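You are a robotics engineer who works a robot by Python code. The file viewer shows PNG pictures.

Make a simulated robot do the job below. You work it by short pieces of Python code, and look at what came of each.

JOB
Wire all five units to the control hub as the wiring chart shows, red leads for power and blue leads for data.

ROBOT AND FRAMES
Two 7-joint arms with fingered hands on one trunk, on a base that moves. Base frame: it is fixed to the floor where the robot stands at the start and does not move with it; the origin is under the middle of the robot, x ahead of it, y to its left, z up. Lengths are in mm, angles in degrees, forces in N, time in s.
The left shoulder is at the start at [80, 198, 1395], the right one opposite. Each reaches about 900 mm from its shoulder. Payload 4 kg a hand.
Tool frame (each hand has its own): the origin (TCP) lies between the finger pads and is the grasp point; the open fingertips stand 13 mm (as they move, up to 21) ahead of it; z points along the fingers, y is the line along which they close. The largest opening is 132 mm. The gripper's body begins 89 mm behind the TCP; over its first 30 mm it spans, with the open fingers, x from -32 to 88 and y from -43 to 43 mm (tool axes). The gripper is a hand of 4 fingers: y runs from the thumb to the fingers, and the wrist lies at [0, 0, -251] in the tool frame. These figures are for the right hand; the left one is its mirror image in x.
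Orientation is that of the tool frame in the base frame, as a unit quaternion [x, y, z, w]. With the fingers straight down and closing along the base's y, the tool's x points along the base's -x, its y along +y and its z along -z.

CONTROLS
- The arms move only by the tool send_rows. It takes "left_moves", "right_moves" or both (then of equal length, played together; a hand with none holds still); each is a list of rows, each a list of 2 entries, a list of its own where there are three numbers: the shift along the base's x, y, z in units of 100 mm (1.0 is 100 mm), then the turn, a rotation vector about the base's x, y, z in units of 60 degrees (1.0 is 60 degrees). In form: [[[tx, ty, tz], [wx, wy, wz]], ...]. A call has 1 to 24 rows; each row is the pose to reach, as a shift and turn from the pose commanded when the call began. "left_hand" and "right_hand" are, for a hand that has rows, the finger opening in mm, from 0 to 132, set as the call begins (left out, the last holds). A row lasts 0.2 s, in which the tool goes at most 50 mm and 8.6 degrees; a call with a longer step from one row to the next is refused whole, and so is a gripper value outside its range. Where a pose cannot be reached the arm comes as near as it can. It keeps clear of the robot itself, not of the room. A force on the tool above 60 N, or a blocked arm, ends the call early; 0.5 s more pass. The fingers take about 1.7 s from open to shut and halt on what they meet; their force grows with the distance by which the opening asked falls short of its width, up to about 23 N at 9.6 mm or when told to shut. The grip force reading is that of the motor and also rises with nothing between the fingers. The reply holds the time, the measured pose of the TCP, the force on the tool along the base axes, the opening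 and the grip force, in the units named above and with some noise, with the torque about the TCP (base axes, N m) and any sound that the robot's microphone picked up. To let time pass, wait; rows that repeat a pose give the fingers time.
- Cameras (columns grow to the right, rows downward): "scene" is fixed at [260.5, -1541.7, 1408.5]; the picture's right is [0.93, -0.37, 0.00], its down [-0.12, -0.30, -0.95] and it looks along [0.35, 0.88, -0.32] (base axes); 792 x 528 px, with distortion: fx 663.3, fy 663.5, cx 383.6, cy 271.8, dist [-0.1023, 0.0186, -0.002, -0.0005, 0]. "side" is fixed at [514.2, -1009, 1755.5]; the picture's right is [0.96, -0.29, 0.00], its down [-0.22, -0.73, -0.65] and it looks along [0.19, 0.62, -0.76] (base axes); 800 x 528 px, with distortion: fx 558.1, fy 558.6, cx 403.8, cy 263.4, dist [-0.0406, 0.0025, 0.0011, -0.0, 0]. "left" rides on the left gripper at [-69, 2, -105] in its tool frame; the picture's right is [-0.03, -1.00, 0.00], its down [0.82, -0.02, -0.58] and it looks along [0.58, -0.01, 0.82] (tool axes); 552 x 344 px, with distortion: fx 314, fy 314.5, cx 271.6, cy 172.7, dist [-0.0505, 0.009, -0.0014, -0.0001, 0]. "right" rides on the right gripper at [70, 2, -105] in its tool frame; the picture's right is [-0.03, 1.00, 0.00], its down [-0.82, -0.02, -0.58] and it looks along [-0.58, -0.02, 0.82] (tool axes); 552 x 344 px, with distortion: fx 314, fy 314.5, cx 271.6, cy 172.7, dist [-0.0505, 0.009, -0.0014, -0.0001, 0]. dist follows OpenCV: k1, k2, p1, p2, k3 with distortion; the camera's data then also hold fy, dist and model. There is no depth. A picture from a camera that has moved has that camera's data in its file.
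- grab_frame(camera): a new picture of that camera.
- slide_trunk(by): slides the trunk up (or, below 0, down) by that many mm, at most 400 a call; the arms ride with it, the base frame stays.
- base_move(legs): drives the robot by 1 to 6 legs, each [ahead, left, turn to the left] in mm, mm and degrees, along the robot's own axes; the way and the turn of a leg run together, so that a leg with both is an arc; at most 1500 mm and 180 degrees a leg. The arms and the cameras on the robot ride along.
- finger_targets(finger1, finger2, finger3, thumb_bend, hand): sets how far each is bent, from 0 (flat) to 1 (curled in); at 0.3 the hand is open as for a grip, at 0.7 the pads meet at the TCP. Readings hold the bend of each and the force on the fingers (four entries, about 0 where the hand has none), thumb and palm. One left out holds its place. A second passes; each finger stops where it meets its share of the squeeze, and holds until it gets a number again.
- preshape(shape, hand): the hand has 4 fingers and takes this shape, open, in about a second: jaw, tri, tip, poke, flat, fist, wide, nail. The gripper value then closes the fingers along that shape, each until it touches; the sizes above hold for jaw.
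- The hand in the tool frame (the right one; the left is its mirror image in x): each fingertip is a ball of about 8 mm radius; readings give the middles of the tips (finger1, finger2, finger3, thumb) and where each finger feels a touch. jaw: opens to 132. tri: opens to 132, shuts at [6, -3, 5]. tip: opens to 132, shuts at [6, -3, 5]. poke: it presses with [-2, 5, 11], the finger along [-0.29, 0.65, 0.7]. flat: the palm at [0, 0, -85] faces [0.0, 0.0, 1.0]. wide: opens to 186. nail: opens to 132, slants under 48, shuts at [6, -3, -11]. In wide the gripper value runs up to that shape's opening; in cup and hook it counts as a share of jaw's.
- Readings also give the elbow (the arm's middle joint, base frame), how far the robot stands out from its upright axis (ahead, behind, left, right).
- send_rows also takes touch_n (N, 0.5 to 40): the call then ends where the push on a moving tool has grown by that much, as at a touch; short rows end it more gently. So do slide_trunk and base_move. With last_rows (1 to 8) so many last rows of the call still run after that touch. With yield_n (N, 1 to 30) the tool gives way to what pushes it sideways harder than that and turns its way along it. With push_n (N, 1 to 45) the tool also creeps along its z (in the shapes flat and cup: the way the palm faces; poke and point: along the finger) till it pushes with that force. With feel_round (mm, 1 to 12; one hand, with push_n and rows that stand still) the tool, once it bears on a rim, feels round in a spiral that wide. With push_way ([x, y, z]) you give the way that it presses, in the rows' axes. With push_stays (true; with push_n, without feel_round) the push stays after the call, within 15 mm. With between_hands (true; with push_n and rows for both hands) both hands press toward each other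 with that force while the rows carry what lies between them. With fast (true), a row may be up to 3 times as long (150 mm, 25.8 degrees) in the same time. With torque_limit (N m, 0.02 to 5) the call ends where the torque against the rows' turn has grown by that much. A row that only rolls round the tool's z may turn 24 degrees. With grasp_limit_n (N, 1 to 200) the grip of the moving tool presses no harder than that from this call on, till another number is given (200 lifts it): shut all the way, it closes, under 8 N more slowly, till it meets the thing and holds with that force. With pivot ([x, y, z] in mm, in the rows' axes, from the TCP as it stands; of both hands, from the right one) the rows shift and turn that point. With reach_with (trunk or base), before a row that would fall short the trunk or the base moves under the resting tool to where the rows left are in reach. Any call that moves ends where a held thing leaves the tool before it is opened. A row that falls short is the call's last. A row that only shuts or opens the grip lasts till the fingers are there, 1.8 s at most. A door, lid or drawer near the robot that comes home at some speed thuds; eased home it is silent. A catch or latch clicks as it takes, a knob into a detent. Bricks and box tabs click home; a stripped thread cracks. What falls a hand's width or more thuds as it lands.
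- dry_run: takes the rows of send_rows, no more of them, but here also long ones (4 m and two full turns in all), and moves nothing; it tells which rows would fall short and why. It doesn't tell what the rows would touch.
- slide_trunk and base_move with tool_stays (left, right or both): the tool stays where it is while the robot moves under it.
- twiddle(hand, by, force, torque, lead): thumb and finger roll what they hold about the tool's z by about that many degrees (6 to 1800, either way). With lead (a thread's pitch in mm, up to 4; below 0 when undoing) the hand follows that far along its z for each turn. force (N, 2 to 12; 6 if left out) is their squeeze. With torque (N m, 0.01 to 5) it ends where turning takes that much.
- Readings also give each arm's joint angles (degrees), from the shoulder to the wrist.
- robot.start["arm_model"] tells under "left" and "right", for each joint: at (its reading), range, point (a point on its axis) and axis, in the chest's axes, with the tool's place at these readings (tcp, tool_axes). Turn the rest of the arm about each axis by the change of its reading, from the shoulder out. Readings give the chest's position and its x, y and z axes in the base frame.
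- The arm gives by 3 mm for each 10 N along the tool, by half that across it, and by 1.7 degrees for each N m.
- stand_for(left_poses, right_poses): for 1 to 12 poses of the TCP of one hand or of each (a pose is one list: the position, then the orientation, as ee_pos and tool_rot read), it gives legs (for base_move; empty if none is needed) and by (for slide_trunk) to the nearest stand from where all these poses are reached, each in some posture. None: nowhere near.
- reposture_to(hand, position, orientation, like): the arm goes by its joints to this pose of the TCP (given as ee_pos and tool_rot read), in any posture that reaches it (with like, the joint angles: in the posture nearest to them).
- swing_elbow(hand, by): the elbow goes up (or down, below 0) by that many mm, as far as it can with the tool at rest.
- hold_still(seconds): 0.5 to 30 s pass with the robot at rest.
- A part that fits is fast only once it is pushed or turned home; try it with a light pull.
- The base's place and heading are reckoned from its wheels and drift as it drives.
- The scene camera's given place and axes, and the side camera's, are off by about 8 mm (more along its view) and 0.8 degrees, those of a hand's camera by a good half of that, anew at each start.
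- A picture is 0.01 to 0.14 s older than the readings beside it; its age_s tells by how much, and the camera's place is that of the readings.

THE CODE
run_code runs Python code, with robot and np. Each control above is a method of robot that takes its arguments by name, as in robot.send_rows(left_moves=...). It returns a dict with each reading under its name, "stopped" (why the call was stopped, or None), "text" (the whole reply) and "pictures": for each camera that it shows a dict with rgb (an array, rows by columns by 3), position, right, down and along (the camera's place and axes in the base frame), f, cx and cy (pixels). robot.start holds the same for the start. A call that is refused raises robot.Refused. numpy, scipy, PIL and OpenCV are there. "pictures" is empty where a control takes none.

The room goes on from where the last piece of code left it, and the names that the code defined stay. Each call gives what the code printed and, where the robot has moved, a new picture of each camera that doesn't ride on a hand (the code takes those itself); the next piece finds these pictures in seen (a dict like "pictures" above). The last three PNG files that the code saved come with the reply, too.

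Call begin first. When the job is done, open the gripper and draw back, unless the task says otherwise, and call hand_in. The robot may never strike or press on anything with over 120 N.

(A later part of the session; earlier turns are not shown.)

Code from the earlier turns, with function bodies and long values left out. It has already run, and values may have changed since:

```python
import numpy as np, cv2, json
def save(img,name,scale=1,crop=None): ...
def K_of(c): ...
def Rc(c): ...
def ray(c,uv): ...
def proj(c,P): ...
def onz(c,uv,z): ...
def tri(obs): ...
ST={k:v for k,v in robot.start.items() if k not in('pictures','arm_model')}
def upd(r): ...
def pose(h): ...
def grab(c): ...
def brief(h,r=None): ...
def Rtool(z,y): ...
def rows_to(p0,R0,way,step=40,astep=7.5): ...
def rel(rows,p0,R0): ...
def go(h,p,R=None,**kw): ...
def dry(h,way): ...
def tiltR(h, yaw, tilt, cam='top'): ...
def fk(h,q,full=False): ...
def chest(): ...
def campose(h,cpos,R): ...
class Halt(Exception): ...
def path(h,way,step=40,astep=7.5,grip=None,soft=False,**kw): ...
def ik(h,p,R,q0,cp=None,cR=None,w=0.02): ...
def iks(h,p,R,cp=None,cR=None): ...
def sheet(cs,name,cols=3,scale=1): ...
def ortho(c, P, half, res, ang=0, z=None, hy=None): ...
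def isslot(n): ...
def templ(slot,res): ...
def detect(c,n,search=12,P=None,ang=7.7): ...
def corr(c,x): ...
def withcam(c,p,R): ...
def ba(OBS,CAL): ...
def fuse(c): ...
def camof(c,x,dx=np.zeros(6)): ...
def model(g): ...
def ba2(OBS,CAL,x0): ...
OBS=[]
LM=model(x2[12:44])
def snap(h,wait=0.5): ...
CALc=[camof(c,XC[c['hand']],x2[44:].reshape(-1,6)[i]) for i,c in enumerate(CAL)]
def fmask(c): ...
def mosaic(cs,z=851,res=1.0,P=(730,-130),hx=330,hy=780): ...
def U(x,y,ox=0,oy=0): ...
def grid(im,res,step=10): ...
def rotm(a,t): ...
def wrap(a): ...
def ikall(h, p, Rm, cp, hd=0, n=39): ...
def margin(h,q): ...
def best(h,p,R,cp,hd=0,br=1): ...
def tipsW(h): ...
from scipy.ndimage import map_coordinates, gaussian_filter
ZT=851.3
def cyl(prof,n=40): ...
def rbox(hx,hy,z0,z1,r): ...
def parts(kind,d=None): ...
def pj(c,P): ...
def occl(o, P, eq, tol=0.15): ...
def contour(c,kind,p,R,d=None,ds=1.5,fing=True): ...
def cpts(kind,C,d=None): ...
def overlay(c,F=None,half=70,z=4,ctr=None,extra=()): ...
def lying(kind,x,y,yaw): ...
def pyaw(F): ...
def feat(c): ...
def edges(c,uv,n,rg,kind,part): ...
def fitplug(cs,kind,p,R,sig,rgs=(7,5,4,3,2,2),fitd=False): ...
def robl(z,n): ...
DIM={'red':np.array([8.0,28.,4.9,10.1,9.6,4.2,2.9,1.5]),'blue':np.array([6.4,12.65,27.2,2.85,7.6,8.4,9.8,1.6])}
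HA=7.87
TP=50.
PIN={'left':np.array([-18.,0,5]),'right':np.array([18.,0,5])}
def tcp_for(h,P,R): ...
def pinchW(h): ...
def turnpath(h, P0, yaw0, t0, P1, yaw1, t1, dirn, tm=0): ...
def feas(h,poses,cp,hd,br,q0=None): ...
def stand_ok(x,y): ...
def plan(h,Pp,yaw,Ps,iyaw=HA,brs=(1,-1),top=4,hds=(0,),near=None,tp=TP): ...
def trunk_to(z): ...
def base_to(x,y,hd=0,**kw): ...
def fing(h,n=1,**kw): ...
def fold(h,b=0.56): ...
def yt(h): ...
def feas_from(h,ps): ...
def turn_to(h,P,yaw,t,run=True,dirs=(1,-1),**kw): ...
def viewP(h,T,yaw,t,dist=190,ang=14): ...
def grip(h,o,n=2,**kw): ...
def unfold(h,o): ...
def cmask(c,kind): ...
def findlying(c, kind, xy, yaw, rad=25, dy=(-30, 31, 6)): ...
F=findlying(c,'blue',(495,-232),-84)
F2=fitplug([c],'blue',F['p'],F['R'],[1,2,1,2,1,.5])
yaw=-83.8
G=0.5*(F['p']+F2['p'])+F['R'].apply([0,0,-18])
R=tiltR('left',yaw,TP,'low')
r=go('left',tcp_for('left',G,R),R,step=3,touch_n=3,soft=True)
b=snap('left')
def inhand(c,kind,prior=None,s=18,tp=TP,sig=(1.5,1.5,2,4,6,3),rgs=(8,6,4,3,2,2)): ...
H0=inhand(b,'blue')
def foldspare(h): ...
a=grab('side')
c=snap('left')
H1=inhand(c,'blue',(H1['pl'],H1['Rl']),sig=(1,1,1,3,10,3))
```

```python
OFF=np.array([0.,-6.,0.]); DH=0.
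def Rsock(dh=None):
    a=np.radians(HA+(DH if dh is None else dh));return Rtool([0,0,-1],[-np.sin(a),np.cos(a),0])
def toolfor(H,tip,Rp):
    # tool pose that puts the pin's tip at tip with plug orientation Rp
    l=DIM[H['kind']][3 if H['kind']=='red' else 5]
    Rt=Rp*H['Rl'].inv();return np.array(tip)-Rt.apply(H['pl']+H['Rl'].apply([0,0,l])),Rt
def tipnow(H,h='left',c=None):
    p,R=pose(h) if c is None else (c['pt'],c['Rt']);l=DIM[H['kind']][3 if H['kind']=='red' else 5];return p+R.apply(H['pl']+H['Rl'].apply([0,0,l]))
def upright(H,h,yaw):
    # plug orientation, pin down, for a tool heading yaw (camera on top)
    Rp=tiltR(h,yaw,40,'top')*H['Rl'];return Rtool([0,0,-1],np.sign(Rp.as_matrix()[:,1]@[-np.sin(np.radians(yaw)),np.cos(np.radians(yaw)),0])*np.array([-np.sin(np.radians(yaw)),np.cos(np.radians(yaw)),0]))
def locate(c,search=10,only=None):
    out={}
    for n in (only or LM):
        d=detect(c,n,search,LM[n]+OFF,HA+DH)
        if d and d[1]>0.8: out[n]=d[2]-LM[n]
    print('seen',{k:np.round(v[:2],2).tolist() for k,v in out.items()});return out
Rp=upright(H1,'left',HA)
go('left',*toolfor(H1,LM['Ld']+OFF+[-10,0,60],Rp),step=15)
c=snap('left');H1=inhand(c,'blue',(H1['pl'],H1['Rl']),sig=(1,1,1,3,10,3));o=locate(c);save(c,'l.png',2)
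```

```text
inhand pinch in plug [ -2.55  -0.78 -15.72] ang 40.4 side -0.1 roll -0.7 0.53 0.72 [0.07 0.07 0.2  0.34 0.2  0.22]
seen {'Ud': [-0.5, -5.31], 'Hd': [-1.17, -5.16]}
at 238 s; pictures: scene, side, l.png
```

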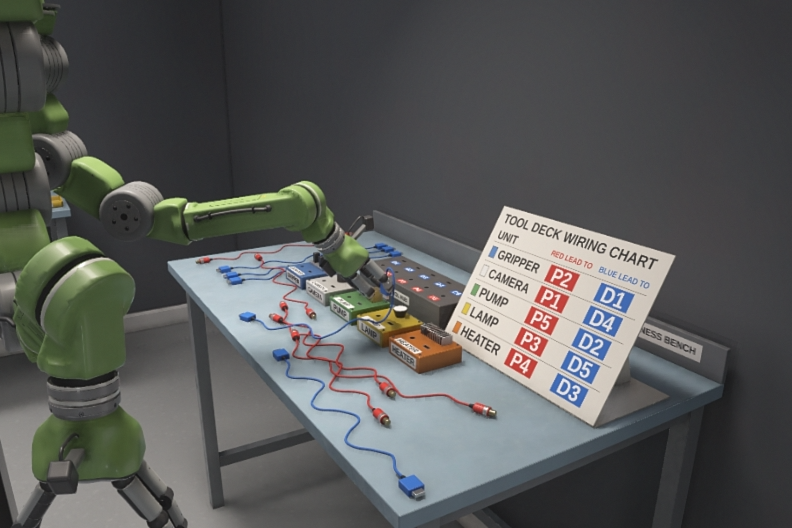

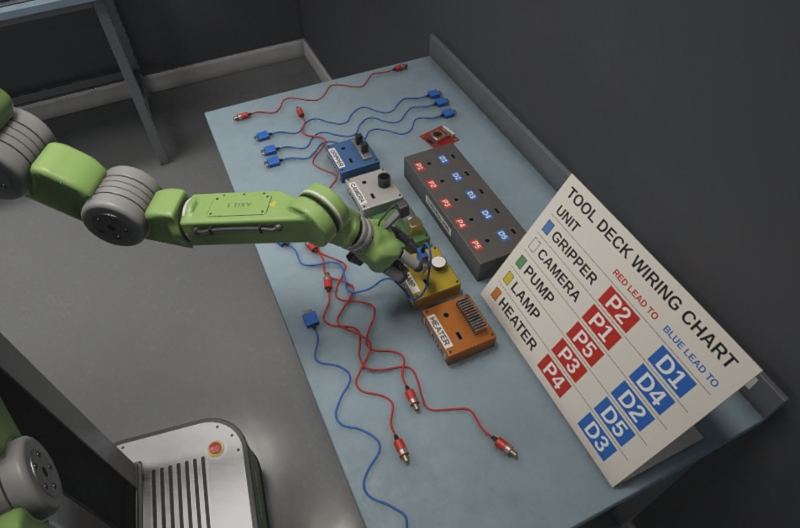

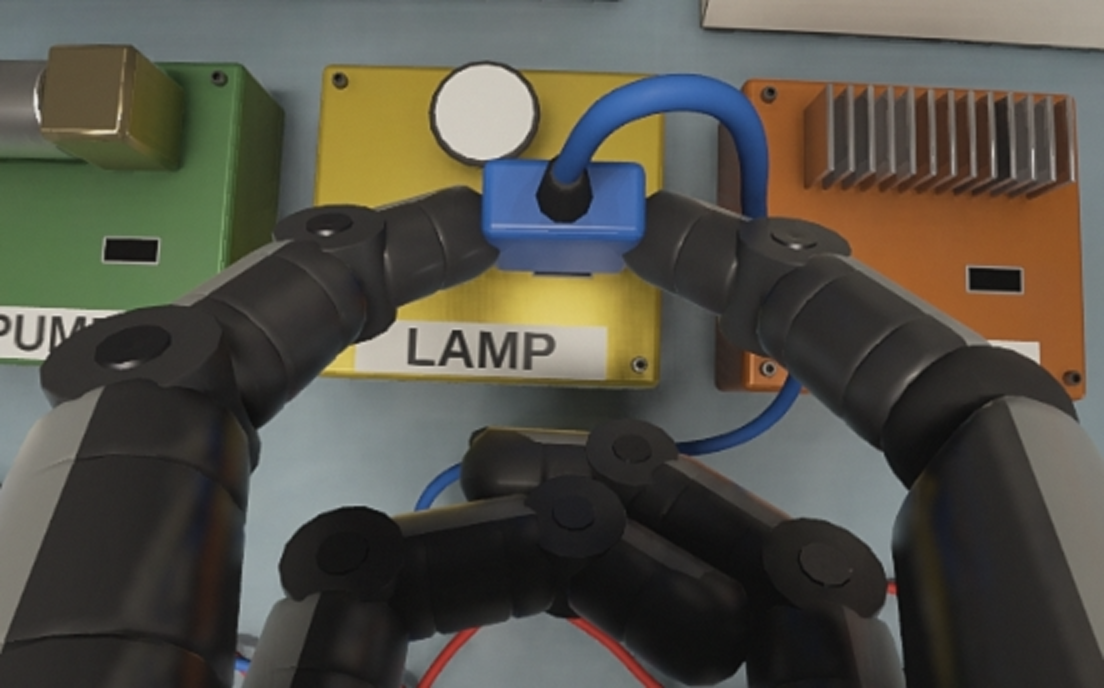

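```python
OFF=np.array([-0.8,-5.25,0])
EX=np.array([np.cos(np.radians(HA)),np.sin(np.radians(HA)),0]);EY=np.array([-EX[1],EX[0],0])
LAB={}
for u in 'GCULH': LAB[u]=(0.5*(LM[u+'p']+LM[u+'d'])-EX*24,9,36)
for i in range(1,6):
    LAB['P%d'%i]=(LM['P%d'%i]-EX*25,11,18);LAB['D%d'%i]=(LM['D%d'%i]-EX*25,11,18)
REF={};ims=[]
for k,(P,hx,hy) in LAB.items():
    bs=None
    for i,c in enumerate(CALc):
        cs=np.array([P+EX*a*hx+EY*b*hy for a in(1,-1) for b in(1,-1)]);uv=pj(c,cs)
        if (uv[:,0]<3).any() or (uv[:,0]>548).any() or (uv[:,1]<3).any() or (uv[:,1]>340).any(): continue
        if (fmask(c)[uv[:,1].astype(int),uv[:,0].astype(int)]==0).any(): continue
        if sum(b[0]==i for b in OBS)<4: continue
        v=c['position']-P;s=np.linalg.norm(v)**2/v[2]*(1 if c['hand']=='left' else 1.4)
        if bs is None or s<bs[0]: bs=(s,i)
    REF[k]=ortho(CALc[bs[1]],P,hx,0.25,HA,hy=hy)[0];print(k,bs[1],end='; ')
    im=np.zeros((100,300,3),np.uint8);im[:REF[k].shape[0],:REF[k].shape[1]]=REF[k];ims.append(im)
sheet(ims,'l.png',5)
```

```text
G 8; C 5; U 6; L 12; H 12; P1 4; D1 4; P2 5; D2 3; P3 3; D3 3; P4 3; D4 3; P5 14; D5 14;
at 238 s; pictures: l.png
```

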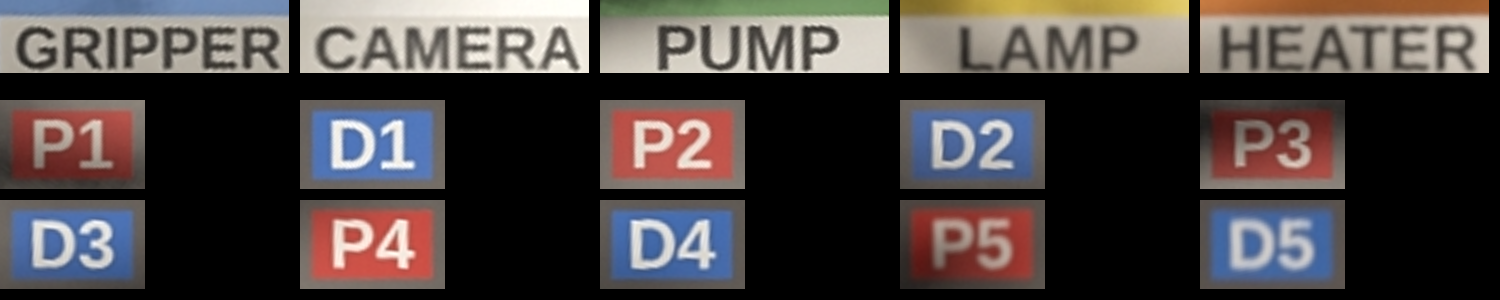

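```python
def band(im):
    g=np.log(im[...,1].astype(np.float32)+15);b=gaussian_filter(g,2)-gaussian_filter(g,7);return (b/np.sqrt(gaussian_filter(b*b,10)+.03**2)).astype(np.float32)
RB={}
for u,i in zip('GCULH',(8,5,6,12,12)): LAB[u]=(0.5*(LM[u+'p']+LM[u+'d'])-EX*27,9,36,i)
for k,i in dict(P1=4,D1=4,P2=5,D2=3,P3=3,D3=3,P4=3,D4=3,P5=14,D5=14).items(): LAB[k]=LAB[k][:3]+(i,)
for k,(P,hx,hy,i) in LAB.items(): RB[k]=band(ortho(CALc[i],P,hx+5,0.25,HA,hy=hy+5)[0])[20:-20,20:-20]
def matchlab(c,k,search=6):
    P,hx,hy,_=LAB[k]
    if (P-c['position'])@c['along']<40: return None
    uv=pj(c,(P+OFF)[None])[0]
    if not(15<uv[0]<537 and 10<uv[1]<334): return None
    im,W=ortho(c,P+OFF,hx+search+5,0.25,HA+DH,hy=hy+search+5);b=band(im)[20:-20,20:-20];W=W[20:-20,20:-20];t=RB[k]
    s=cv2.matchTemplate(b,t,cv2.TM_CCOEFF_NORMED);i,j=np.unravel_index(s.argmax(),s.shape)
    if i in(0,s.shape[0]-1) or j in(0,s.shape[1]-1): return None
    di=0.5*(s[i-1,j]-s[i+1,j])/(s[i-1,j]-2*s[i,j]+s[i+1,j]); dj=0.5*(s[i,j-1]-s[i,j+1])/(s[i,j-1]-2*s[i,j]+s[i,j+1])
    Q=W[i+t.shape[0]//2,j+t.shape[1]//2]+di*(W[1,0]-W[0,0])+dj*(W[0,1]-W[0,0]);return Q-P,float(s[i,j])
def labels(c,search=6,mn=0.45):
    out={}
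    for k in LAB:
        m=matchlab(c,k,search)
        if m and m[1]>mn: out[k]=m
    print('labels',{k:(np.round(v[0][:2],2).tolist(),round(v[1],2)) for k,v in out.items()});return out
labels(c)
def bench(v): return np.array([v@EX,v@EY,v[2]])
go('left',*toolfor(H1,LM['Ld']+OFF+[0,0,25],upright(H1,'left',HA)),step=10)
go('left',*toolfor(H1,LM['Ld']+OFF+[0,0,5],upright(H1,'left',HA)),step=5)
c=snap('left');H1=inhand(c,'blue',(H1['pl'],H1['Rl']),sig=(1,1,1,3,10,3));o=locate(c,5);lb=labels(c)
print('tip - socket',bench(tipnow(H1,c=c)-LM['Ld']-OFF),H1['R'].as_matrix()[:,2],ST['left_mean force'])
save(c,'l.png',2);save(overlay(c,H1),'o.png')
```

```text
labels {'C': ([-0.16, -0.02], 0.51), 'U': ([-0.09, -0.02], 0.89), 'P1': ([0.04, -0.14], 0.81), 'P2': ([-0.05, -0.08], 0.88), 'P3': ([-0.02, -0.08], 0.82), 'P4': ([0.03, -0.05], 0.91), 'P5': ([-0.11, -0.04], 0.97)}
inhand pinch in plug [ -2.44  -0.82 -15.8 ] ang 41.2 side -0.1 roll -0.3 0.54 0.8 [0.06 0.07 0.19 0.34 0.17 0.22]
seen {'Hp': [-1.02, -5.12]}
labels {'L': ([-0.79, -5.0], 0.71)}
tip - socket [-0.41  0.38  4.89] [-0.02 -0.   -1.  ] [-0.27, 0.27, -0.62]
at 241 s; pictures: scene, side, l.png, o.png
```

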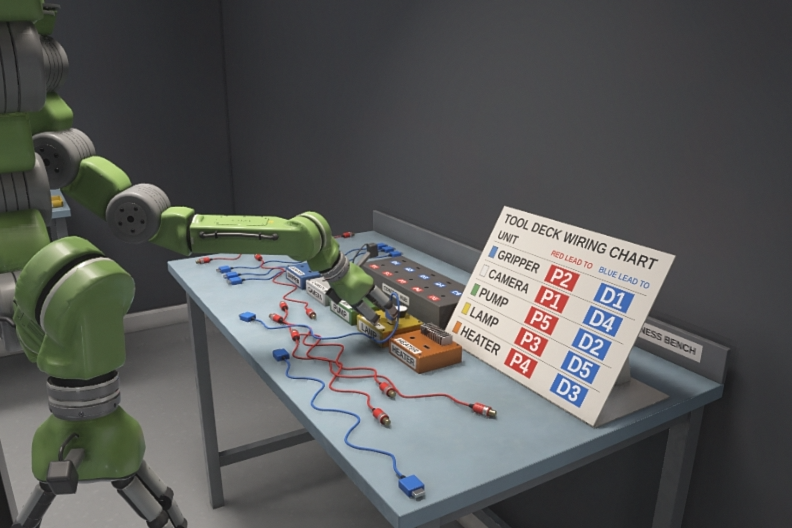

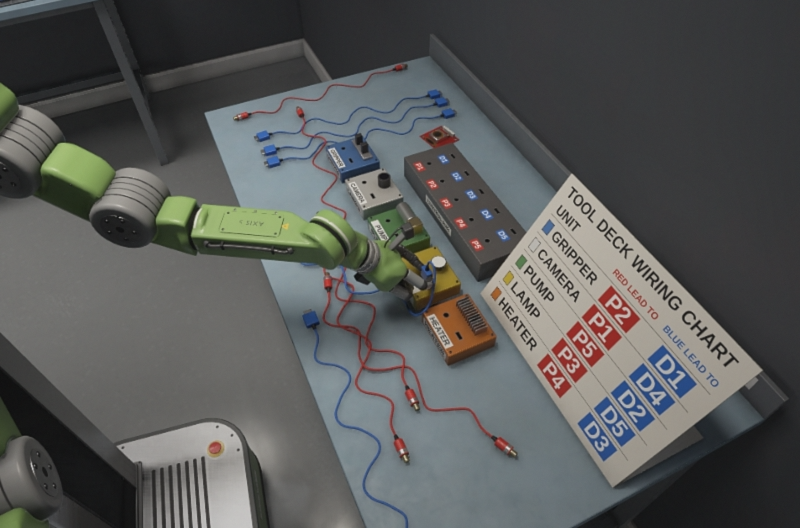

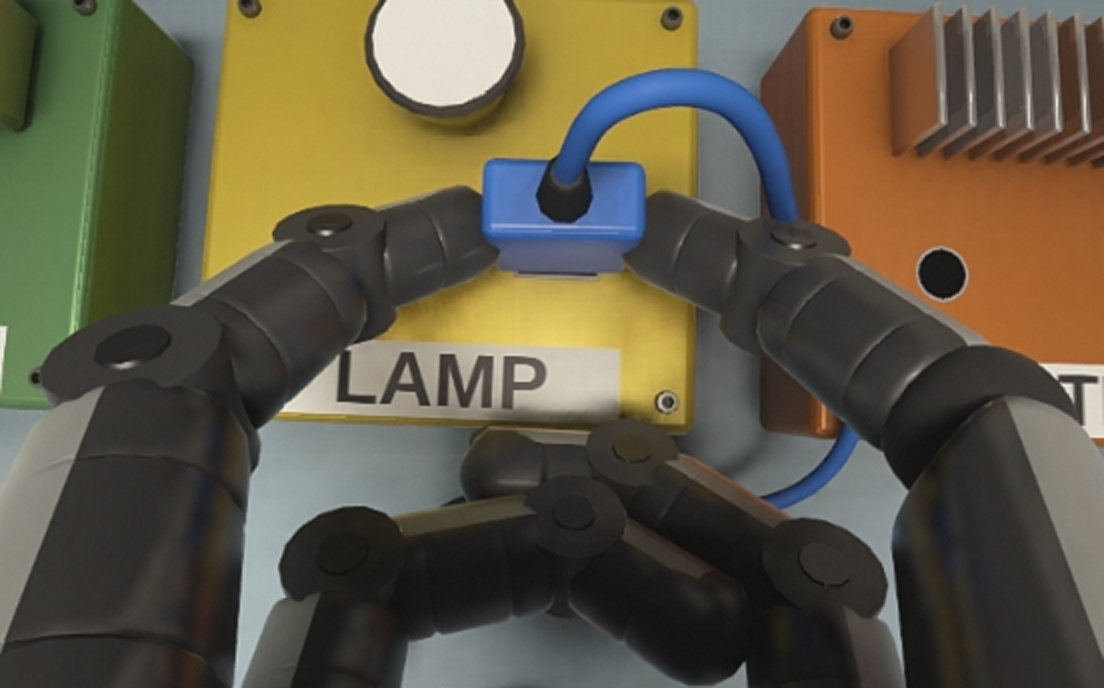

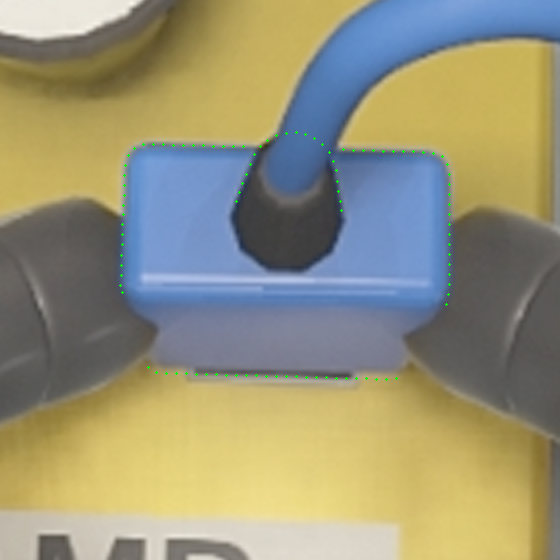

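```python
def nudge(h,d,step=2,**kw):
    p,R=pose(h);return go(h,p+np.array(d,float),R,step=step,soft=True,**kw)
def sound(r): return [l for l in r['text'].split('\n') if 'sound' in l.lower() or 'click' in l.lower() or 'heard' in l.lower() or 'thud' in l.lower()]
def stat(H,n,h='left',r=None):
    if r is not None: print('stop:',r['stopped'],sound(r))
    upd(robot.hold_still(seconds=0.6));print('  tip-socket',bench(tipnow(H,h)-LM[n]-OFF),'F',bench(np.array(ST[h+'_mean force'])),'T',ST[h+'_wrist_torque'],'ff',ST[h+'_finger forces'])
r=nudge('left',[0,-0.1,-14],step=1,touch_n=4);stat(H1,'Ld',r=r);print(r['text'][-500:])
c=snap('left');H2=inhand(c,'blue',(H1['pl'],H1['Rl']),sig=(1,1,1,3,10,3));save(overlay(c,H2),'o.png')
```

```text
stop: stopped in row 8 (left hand): the force on the tool changed by as much as was asked; the commanded pose now lies on the row's line, as far along as the tool got []
  tip-socket [-0.82 -0.23  1.18] F [-0.3   0.51  1.58] T [0.03, -0.01, 0.01] ff [22.6, 0.0, 0.0, 0.1, 22.1, 0.1]
 [145.1, -695.8, 1123.2]
left joints allow a turn about the tool's z of: [320.0, -20.0]
trunk travel left (down, up): [-821.0, 19.0]
robot x, y, heading: [43.0, -428.4, -0.0]
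stands out: [722.0, 275.0, 284.0, 660.0]
chest position: [49.5, -429.0, 1411.2]
chest axes: [[1.0, -0.0022, -0.0014], [0.0022, 1.0, 0.0011], [0.0014, -0.0011, 1.0]]
stopped in row 8 (left hand): the force on the tool changed by as much as was asked; the commanded pose now lies on the row's line, as far along as the tool got
inhand pinch in plug [ -2.63  -0.74 -15.8 ] ang 40.8 side -0.4 roll -0.5 0.29 0.92 [0.06 0.06 0.19 0.28 0.14 0.17]
at 244 s; pictures: scene, side, o.png
```

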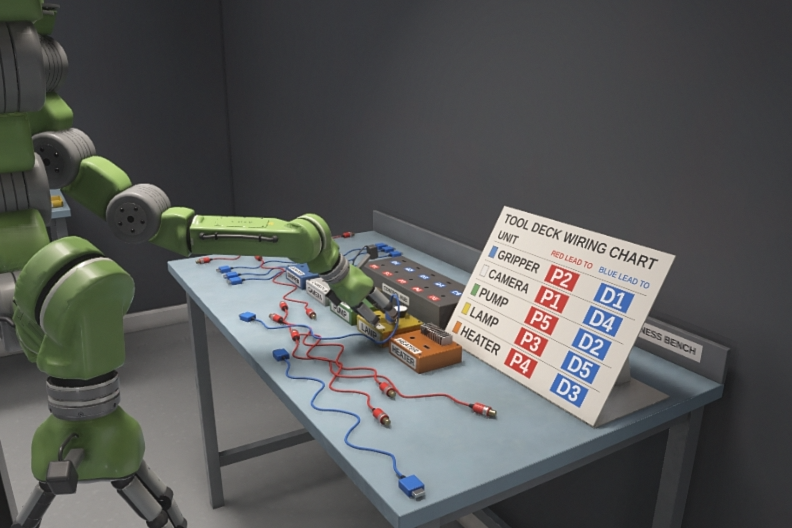

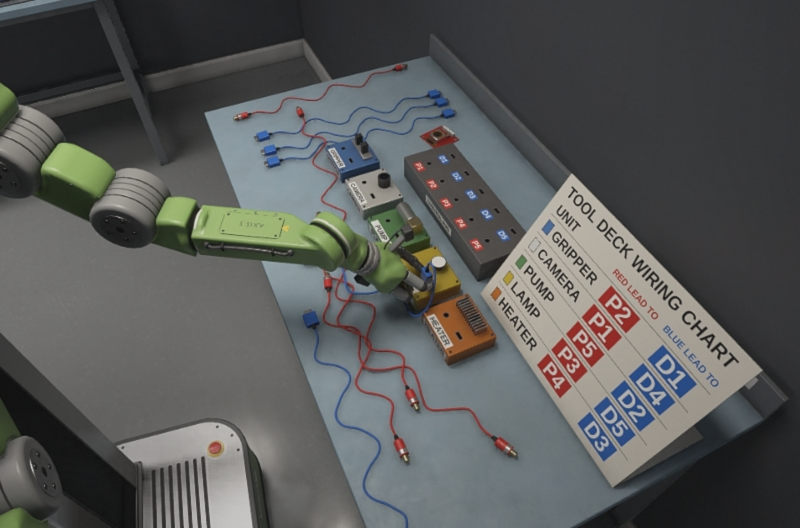

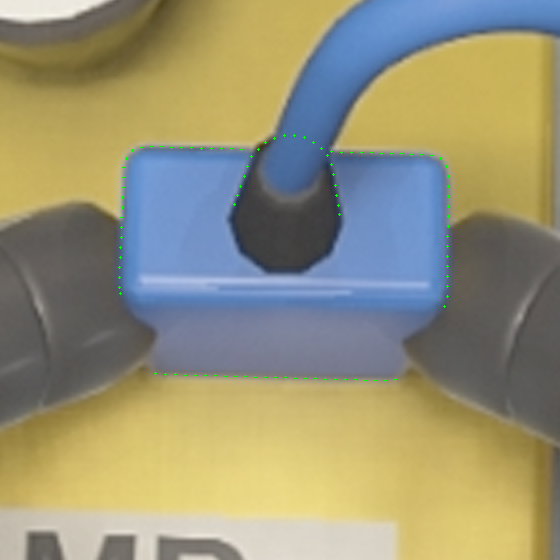

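```python
lb=labels(c);o=locate(c,5)
print(bench(tipnow(H2,c=c)-LM['Ld']-lb['L'][0]),bench(H2['R'].as_matrix()[:,2])*57.3,bench(H2['R'].as_matrix()[:,1])*57.3)
print(bench(c['position']-tipnow(H2,c=c)))
```

```text
labels {'L': ([-1.26, -4.96], 0.72)}
seen {'Hp': [-1.75, -4.69]}
[-0.49 -0.48  0.8 ] [ -0.41  -0.26 -57.3 ] [  0.39 -57.3    0.25]
[-30.61   2.59 128.7 ]
at 244 s; pictures: none, as the robot has not moved
```

```python
def meas(H,n,h='left',refit=True,show=False):
    c=snap(h,0.6);F=bench(np.array(ST[h+'_mean force']))
    if refit: H=inhand(c,H['kind'],(H['pl'],H['Rl']),sig=(1,1,1,3,6,3),rgs=(5,3,2,2))
    k=n if n in LAB else n[0];m=matchlab(c,k,4);off=m[0] if m and m[1]>.4 else OFF
    e=bench(tipnow(H,c=c)-LM[n]-off);Rw=(c['Rt']*H['Rl']).as_matrix()
    print('  err',e,'lab',None if m is None else (np.round(m[0][:2],2),round(m[1],2)),'lean',bench(Rw[:,2])[:2]*57.3,'yaw',round(bench(Rw[:,1])[0]*57.3,1),'F',F);return H,e,c
def unb(v): return EX*v[0]+EY*v[1]+np.array([0,0,v[2]])
r=nudge('left',unb([0.35,0.48,1.5]));H2,e,c=meas(H2,'Ld')
r=nudge('left',[0,0,-10],step=1,touch_n=4);print(r['stopped']);H2,e,c=meas(H2,'Ld')
```

```text
inhand pinch in plug [ -2.6   -0.8  -15.94] ang 40.3 side -0.4 roll -0.5 0.3 0.93 [0.06 0.06 0.19 0.29 0.15 0.19]
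  err [ 1.52 -0.2   3.36] lab (array([-1. , -5.8]), 0.64) lean [ 0.03 -0.21] yaw 0.4 F [ 0.36 -0.25 -0.1 ]
stopped in row 6 (left hand): the force on the tool changed by as much as was asked; the commanded pose now lies on the row's line, as far along as the tool got
inhand pinch in plug [ -2.56  -0.84 -16.03] ang 43.6 side -0.7 roll -0.4 0.29 0.92 [0.06 0.05 0.18 0.23 0.15 0.18]
  err [-0.41 -0.4   1.23] lab (array([-1.39, -5.19]), 0.65) lean [-3.24 -0.5 ] yaw 0.4 F [-0.7  -0.14 -0.06]
at 248 s; pictures: scene, side
```

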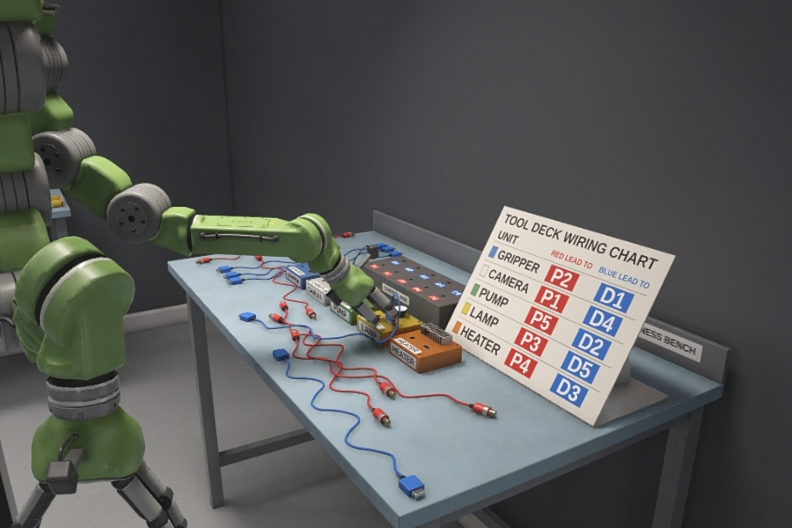

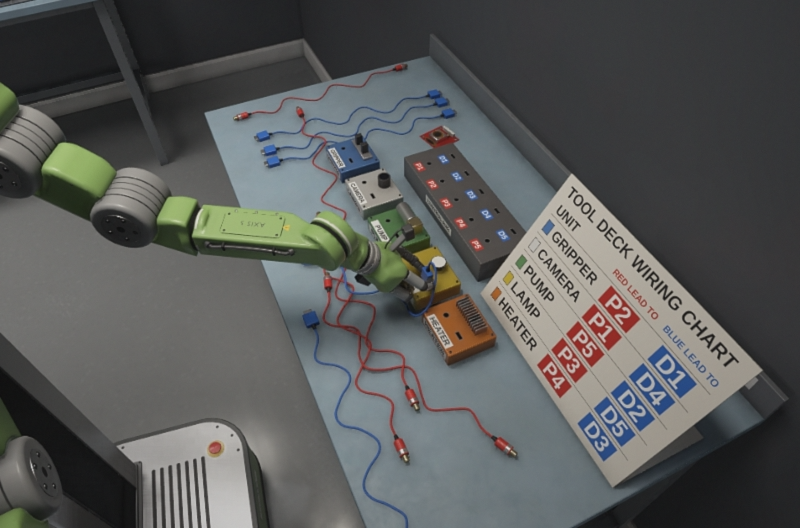

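```python
r=nudge('left',unb([-1.2,0,-0.5]));H2,e,c=meas(H2,'Ld')
r=nudge('left',[0,0,-12],step=1,touch_n=10);print(r['stopped'],sound(r),ST['left_wrist_force']);H2,e,c=meas(H2,'Ld');save(overlay(c,H2),'o.png')
```

```text
inhand pinch in plug [ -2.7   -0.85 -15.82] ang 39.6 side -0.9 roll -0.4 0.28 0.92 [0.07 0.06 0.18 0.27 0.14 0.17]
  err [-0.5  -0.31  1.23] lab (array([-1.06, -5.82]), 0.76) lean [ 0.76 -0.75] yaw 0.3 F [-0.23 -0.92  1.05]
stopped in row 12 (left hand): the force on the tool changed by as much as was asked; the commanded pose now lies on the row's line, as far along as the tool got [] [-0.5, -0.2, 2.5]
inhand pinch in plug [ -2.62  -0.77 -15.66] ang 41.9 side -0.9 roll -0.5 0.28 0.9 [0.06 0.05 0.19 0.27 0.15 0.17]
  err [-0.43 -0.3  -2.15] lab (array([-0.13, -5.25]), 0.71) lean [-1.17 -0.93] yaw 0.4 F [-0.47  0.15  3.19]
at 253 s; pictures: scene, side, o.png
```

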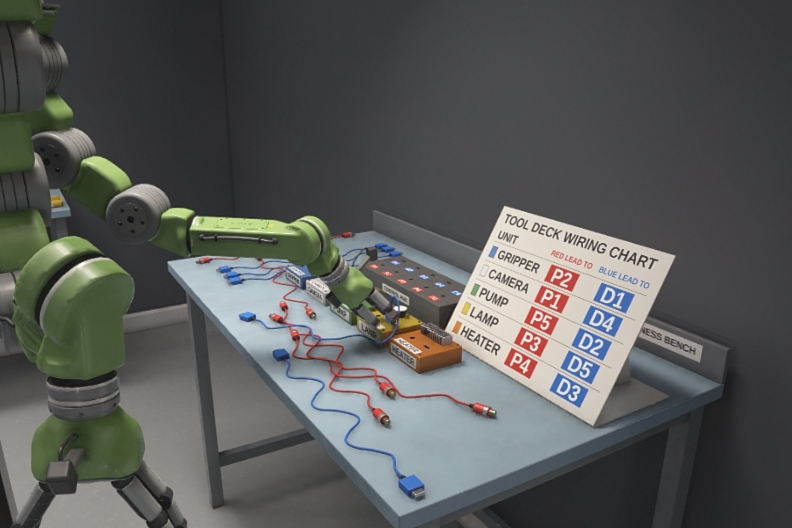

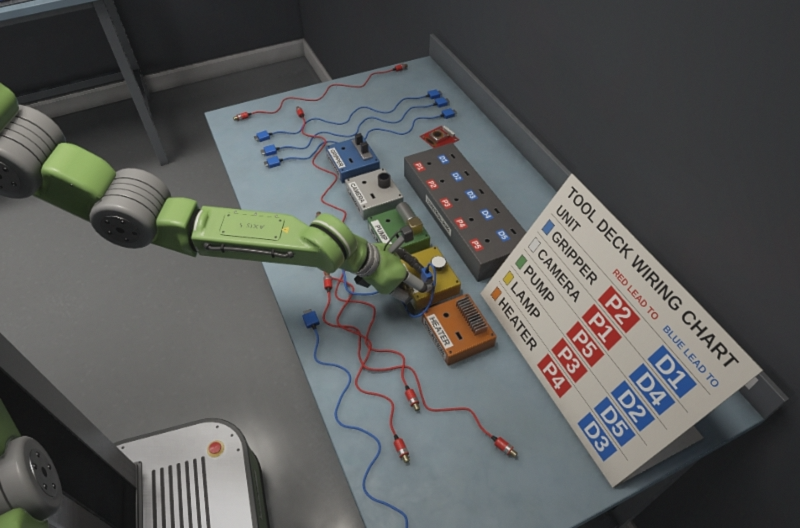

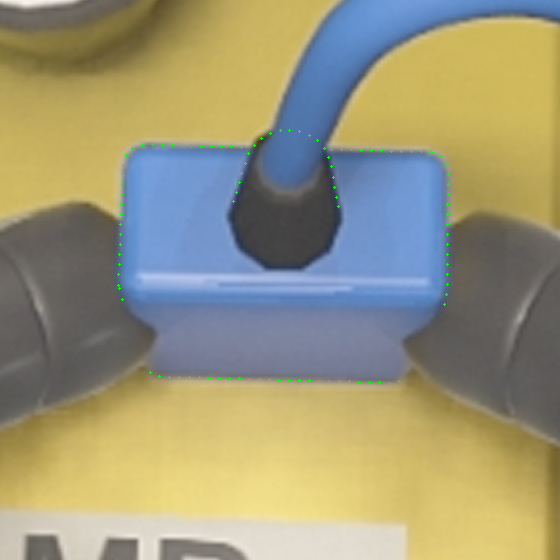

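```python
r=nudge('left',unb([-0.3,0,-14]),step=1,touch_n=14);print(r['stopped'],sound(r),ST['left_wrist_force']);H2,e,c=meas(H2,'Ld');print(ST['left_finger forces'],ST.get('left_touch'));save(overlay(c,H2),'o.png')
```

```text
None ['heard: snap'] [-3.1, 1.2, 15.4]
inhand pinch in plug [ -2.52  -0.51 -14.57] ang 40.5 side -0.0 roll -0.4 0.28 0.93 [0.06 0.05 0.18 0.26 0.14 0.17]
  err [-0.36 -0.21 -6.54] lab (array([-0.9 , -5.79]), 0.74) lean [ 1.13 -0.1 ] yaw 0.6 F [-1.83  2.   14.91]
[25.2, 0.0, 0.0, 0.0, 22.7, 0.1] [[-17.8, 13.1, 5.2], None, None, [-18.3, -13.0, 5.4]]
at 257 s; pictures: scene, side, o.png
```

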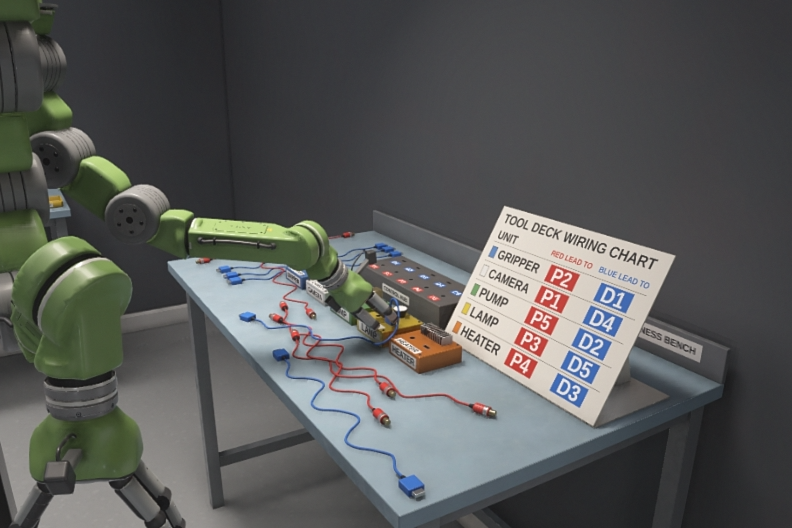

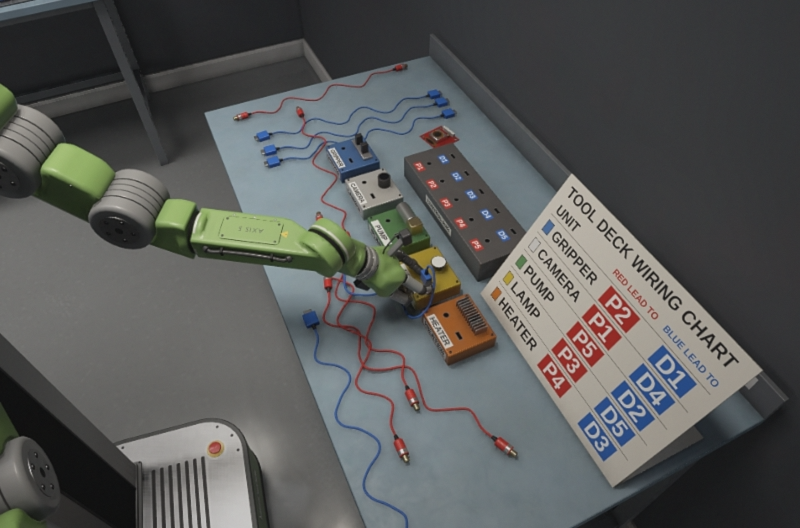

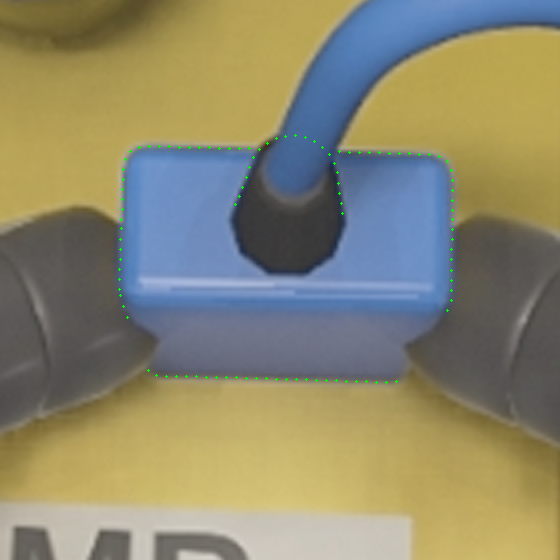

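```python
r=nudge('left',unb([0,0,-1.5]),step=1);print(sound(r));H2,e,c=meas(H2,'Ld')
r=nudge('left',unb([0,0,6.5]),step=1);print(sound(r));H2,e,c=meas(H2,'Ld')
r=nudge('left',unb([0,0,2]),step=1);print(sound(r));H2,e,c=meas(H2,'Ld')
```

```text
[]
inhand pinch in plug [ -2.3   -0.59 -14.38] ang 40.5 side -0.0 roll -0.3 0.29 0.92 [0.06 0.06 0.18 0.27 0.14 0.17]
  err [-0.4  -0.26 -6.45] lab (array([-0.88, -5.94]), 0.74) lean [ 1.07 -0.19] yaw 0.5 F [-3.94  1.36 14.97]
[]
inhand pinch in plug [ -2.35  -0.64 -14.91] ang 40.0 side -0.1 roll -0.4 0.27 0.92 [0.06 0.05 0.18 0.25 0.14 0.17]
  err [-0.43 -0.29 -6.41] lab (array([-0.89, -5.97]), 0.75) lean [ 1.03 -0.17] yaw 0.4 F [-2.73  1.15  7.8 ]
[]
inhand pinch in plug [ -2.39  -0.7  -15.15] ang 39.8 side -0.1 roll -0.3 0.27 0.92 [0.06 0.05 0.18 0.25 0.14 0.17]
  err [-0.38 -0.28 -6.04] lab (array([-0.8 , -5.87]), 0.74) lean [ 1.04 -0.08] yaw 0.6 F [-2.04  0.85  5.24]
at 262 s; pictures: scene, side
```

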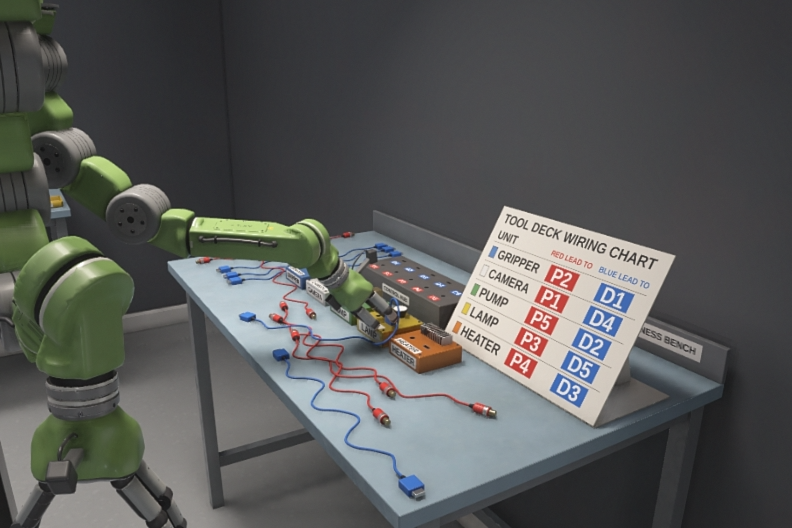

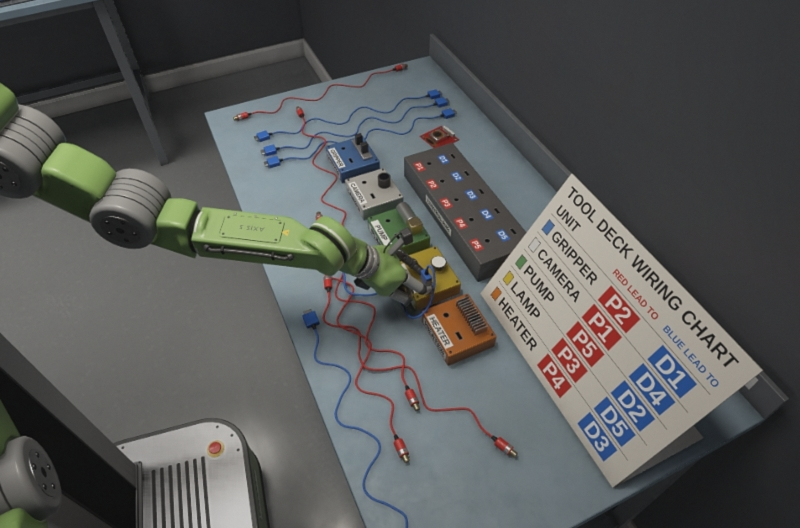

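```python
r=nudge('left',unb([-0.5,0.3,6.5]),step=1);print(sound(r));H2,e,c=meas(H2,'Ld')
r=nudge('left',unb([0,0,-1.5]),step=1)
def release(h,kind):
    b=(0.56,0.51) if kind=='blue' else (0.59,0.54)
    r=fing(h,2,finger1=b[0],thumb_bend=b[1]);print('open',ST[h+'_fingertips'][0],ST[h+'_fingertips'][3],ST[h+'_finger forces'],sound(r))
release('left','blue');a=snap('left')
z=pose('left')[1].as_matrix()[:,2]
r=nudge('left',-z*35+[0,0,5],step=5,touch_n=4);print(r['stopped'],sound(r));b=snap('left')
r=nudge('left',-z*30+[0,0,40],step=10,touch_n=4);print(r['stopped'],sound(r));c=snap('left')
sheet([a,b,c],'l.png',3)
```

```text
[]
inhand pinch in plug [ -2.59  -1.11 -16.01] ang 39.4 side -0.3 roll -0.4 0.26 0.91 [0.06 0.05 0.19 0.25 0.14 0.17]
  err [-0.45 -0.25 -6.51] lab (array([-0.07, -5.97]), 0.74) lean [ 1.   -0.24] yaw 0.4 F [ 0.19 -2.1  -3.48]
open [-18.8, 30.1, 5.2] [-18.6, -28.8, -0.8] [0.0, 0.0, 0.0, 0.0, 0.0, 0.0] []
None []
None []
at 274 s; pictures: scene, side, l.png
```

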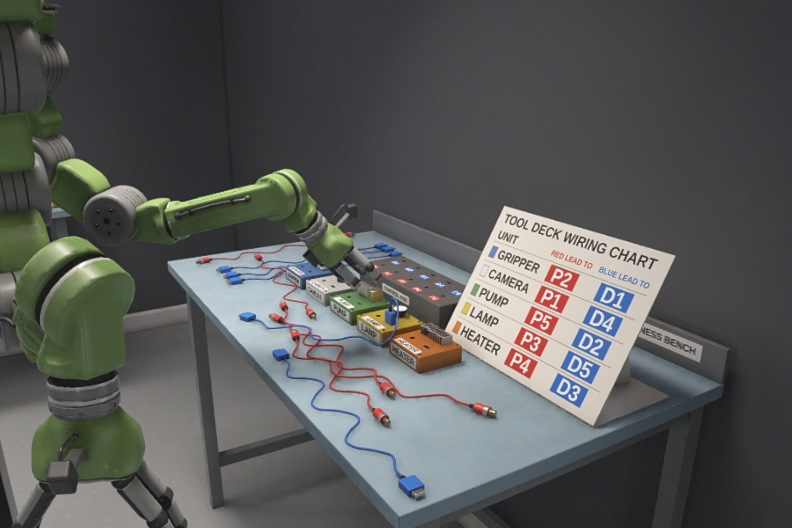

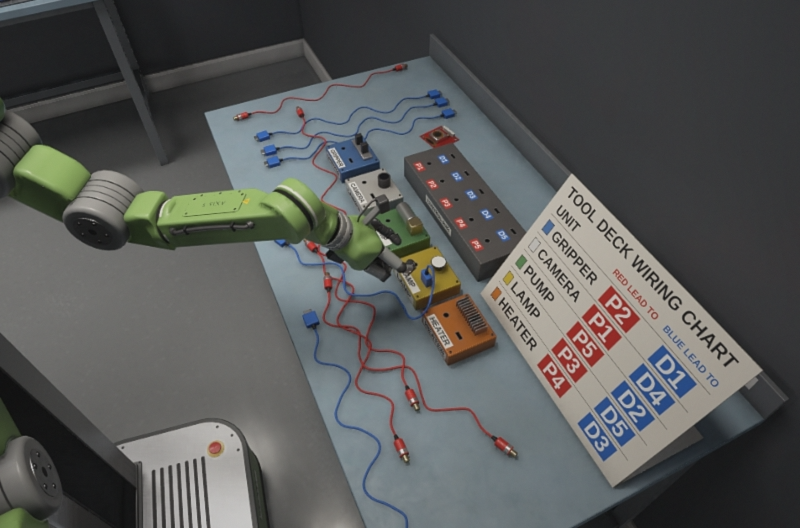

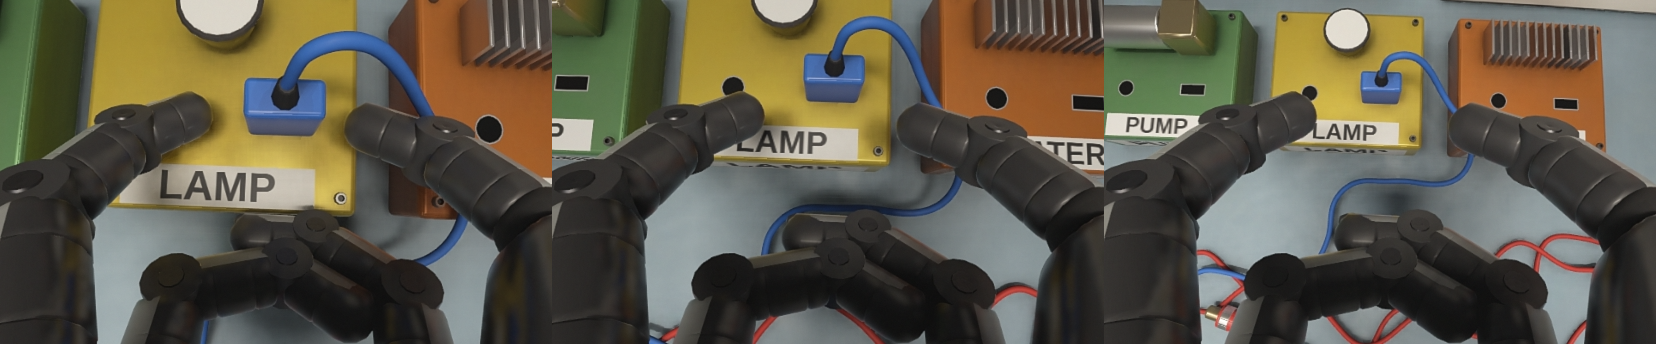

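```python
BIAS={'blue':dict(xy=np.array([-0.42,-0.27]),lean=np.array([1.0,-0.15]),yaw=0.45,z0=1.2,z1=-6.45)}
go('left',pose('left')[0]+[-30,0,50]);unfold('left',132)
def fmask(c):
    m=np.ones((344,552),np.uint8)*255
    for ft,sg in zip(c['tips'],(1,1,-1,-1)):
        root=np.array([ft[0],sg*38,-85.]);kn=np.array([ft[0],sg*max(48,abs(ft[1])*.5+28),-42.])
        for a,b in((ft,kn),(kn,root)):
            for u in np.linspace(0,1,12):
                P=c['pt']+c['Rt'].apply(a+(b-a)*u);d=(P-c['position'])@c['along']
                q=Rc(c).T@(P-c['position'])
                if d>15: cv2.circle(m,(int(c['cx']+314*q[0]/d),int(c['cy']+314*q[1]/d)),int(314*(13 if a is ft and u<.2 else 17)/d),0,-1)
    return m
def survey(pts,h='left',tilt=30,z=1090,name='m.png',P=(740,-130),hx=330,hy=600,res=0.8,yaw=HA):
    cs=[]
    for x,y in pts:
        turn_to(h,[x,y,z],yaw+180,-tilt);cs.append(snap(h))
    m=mosaic([withcam(c,c['position']-OFF,Rc(c)) for c in cs],ZT+4,res,P,hx,hy);save(m,name);return cs
cs=survey([(600,-150)],P=(600,-180),hx=200,hy=300,res=0.5)
```

```text
turn [(24, -1, 0)]
at 285 s; pictures: scene, side, m.png
```

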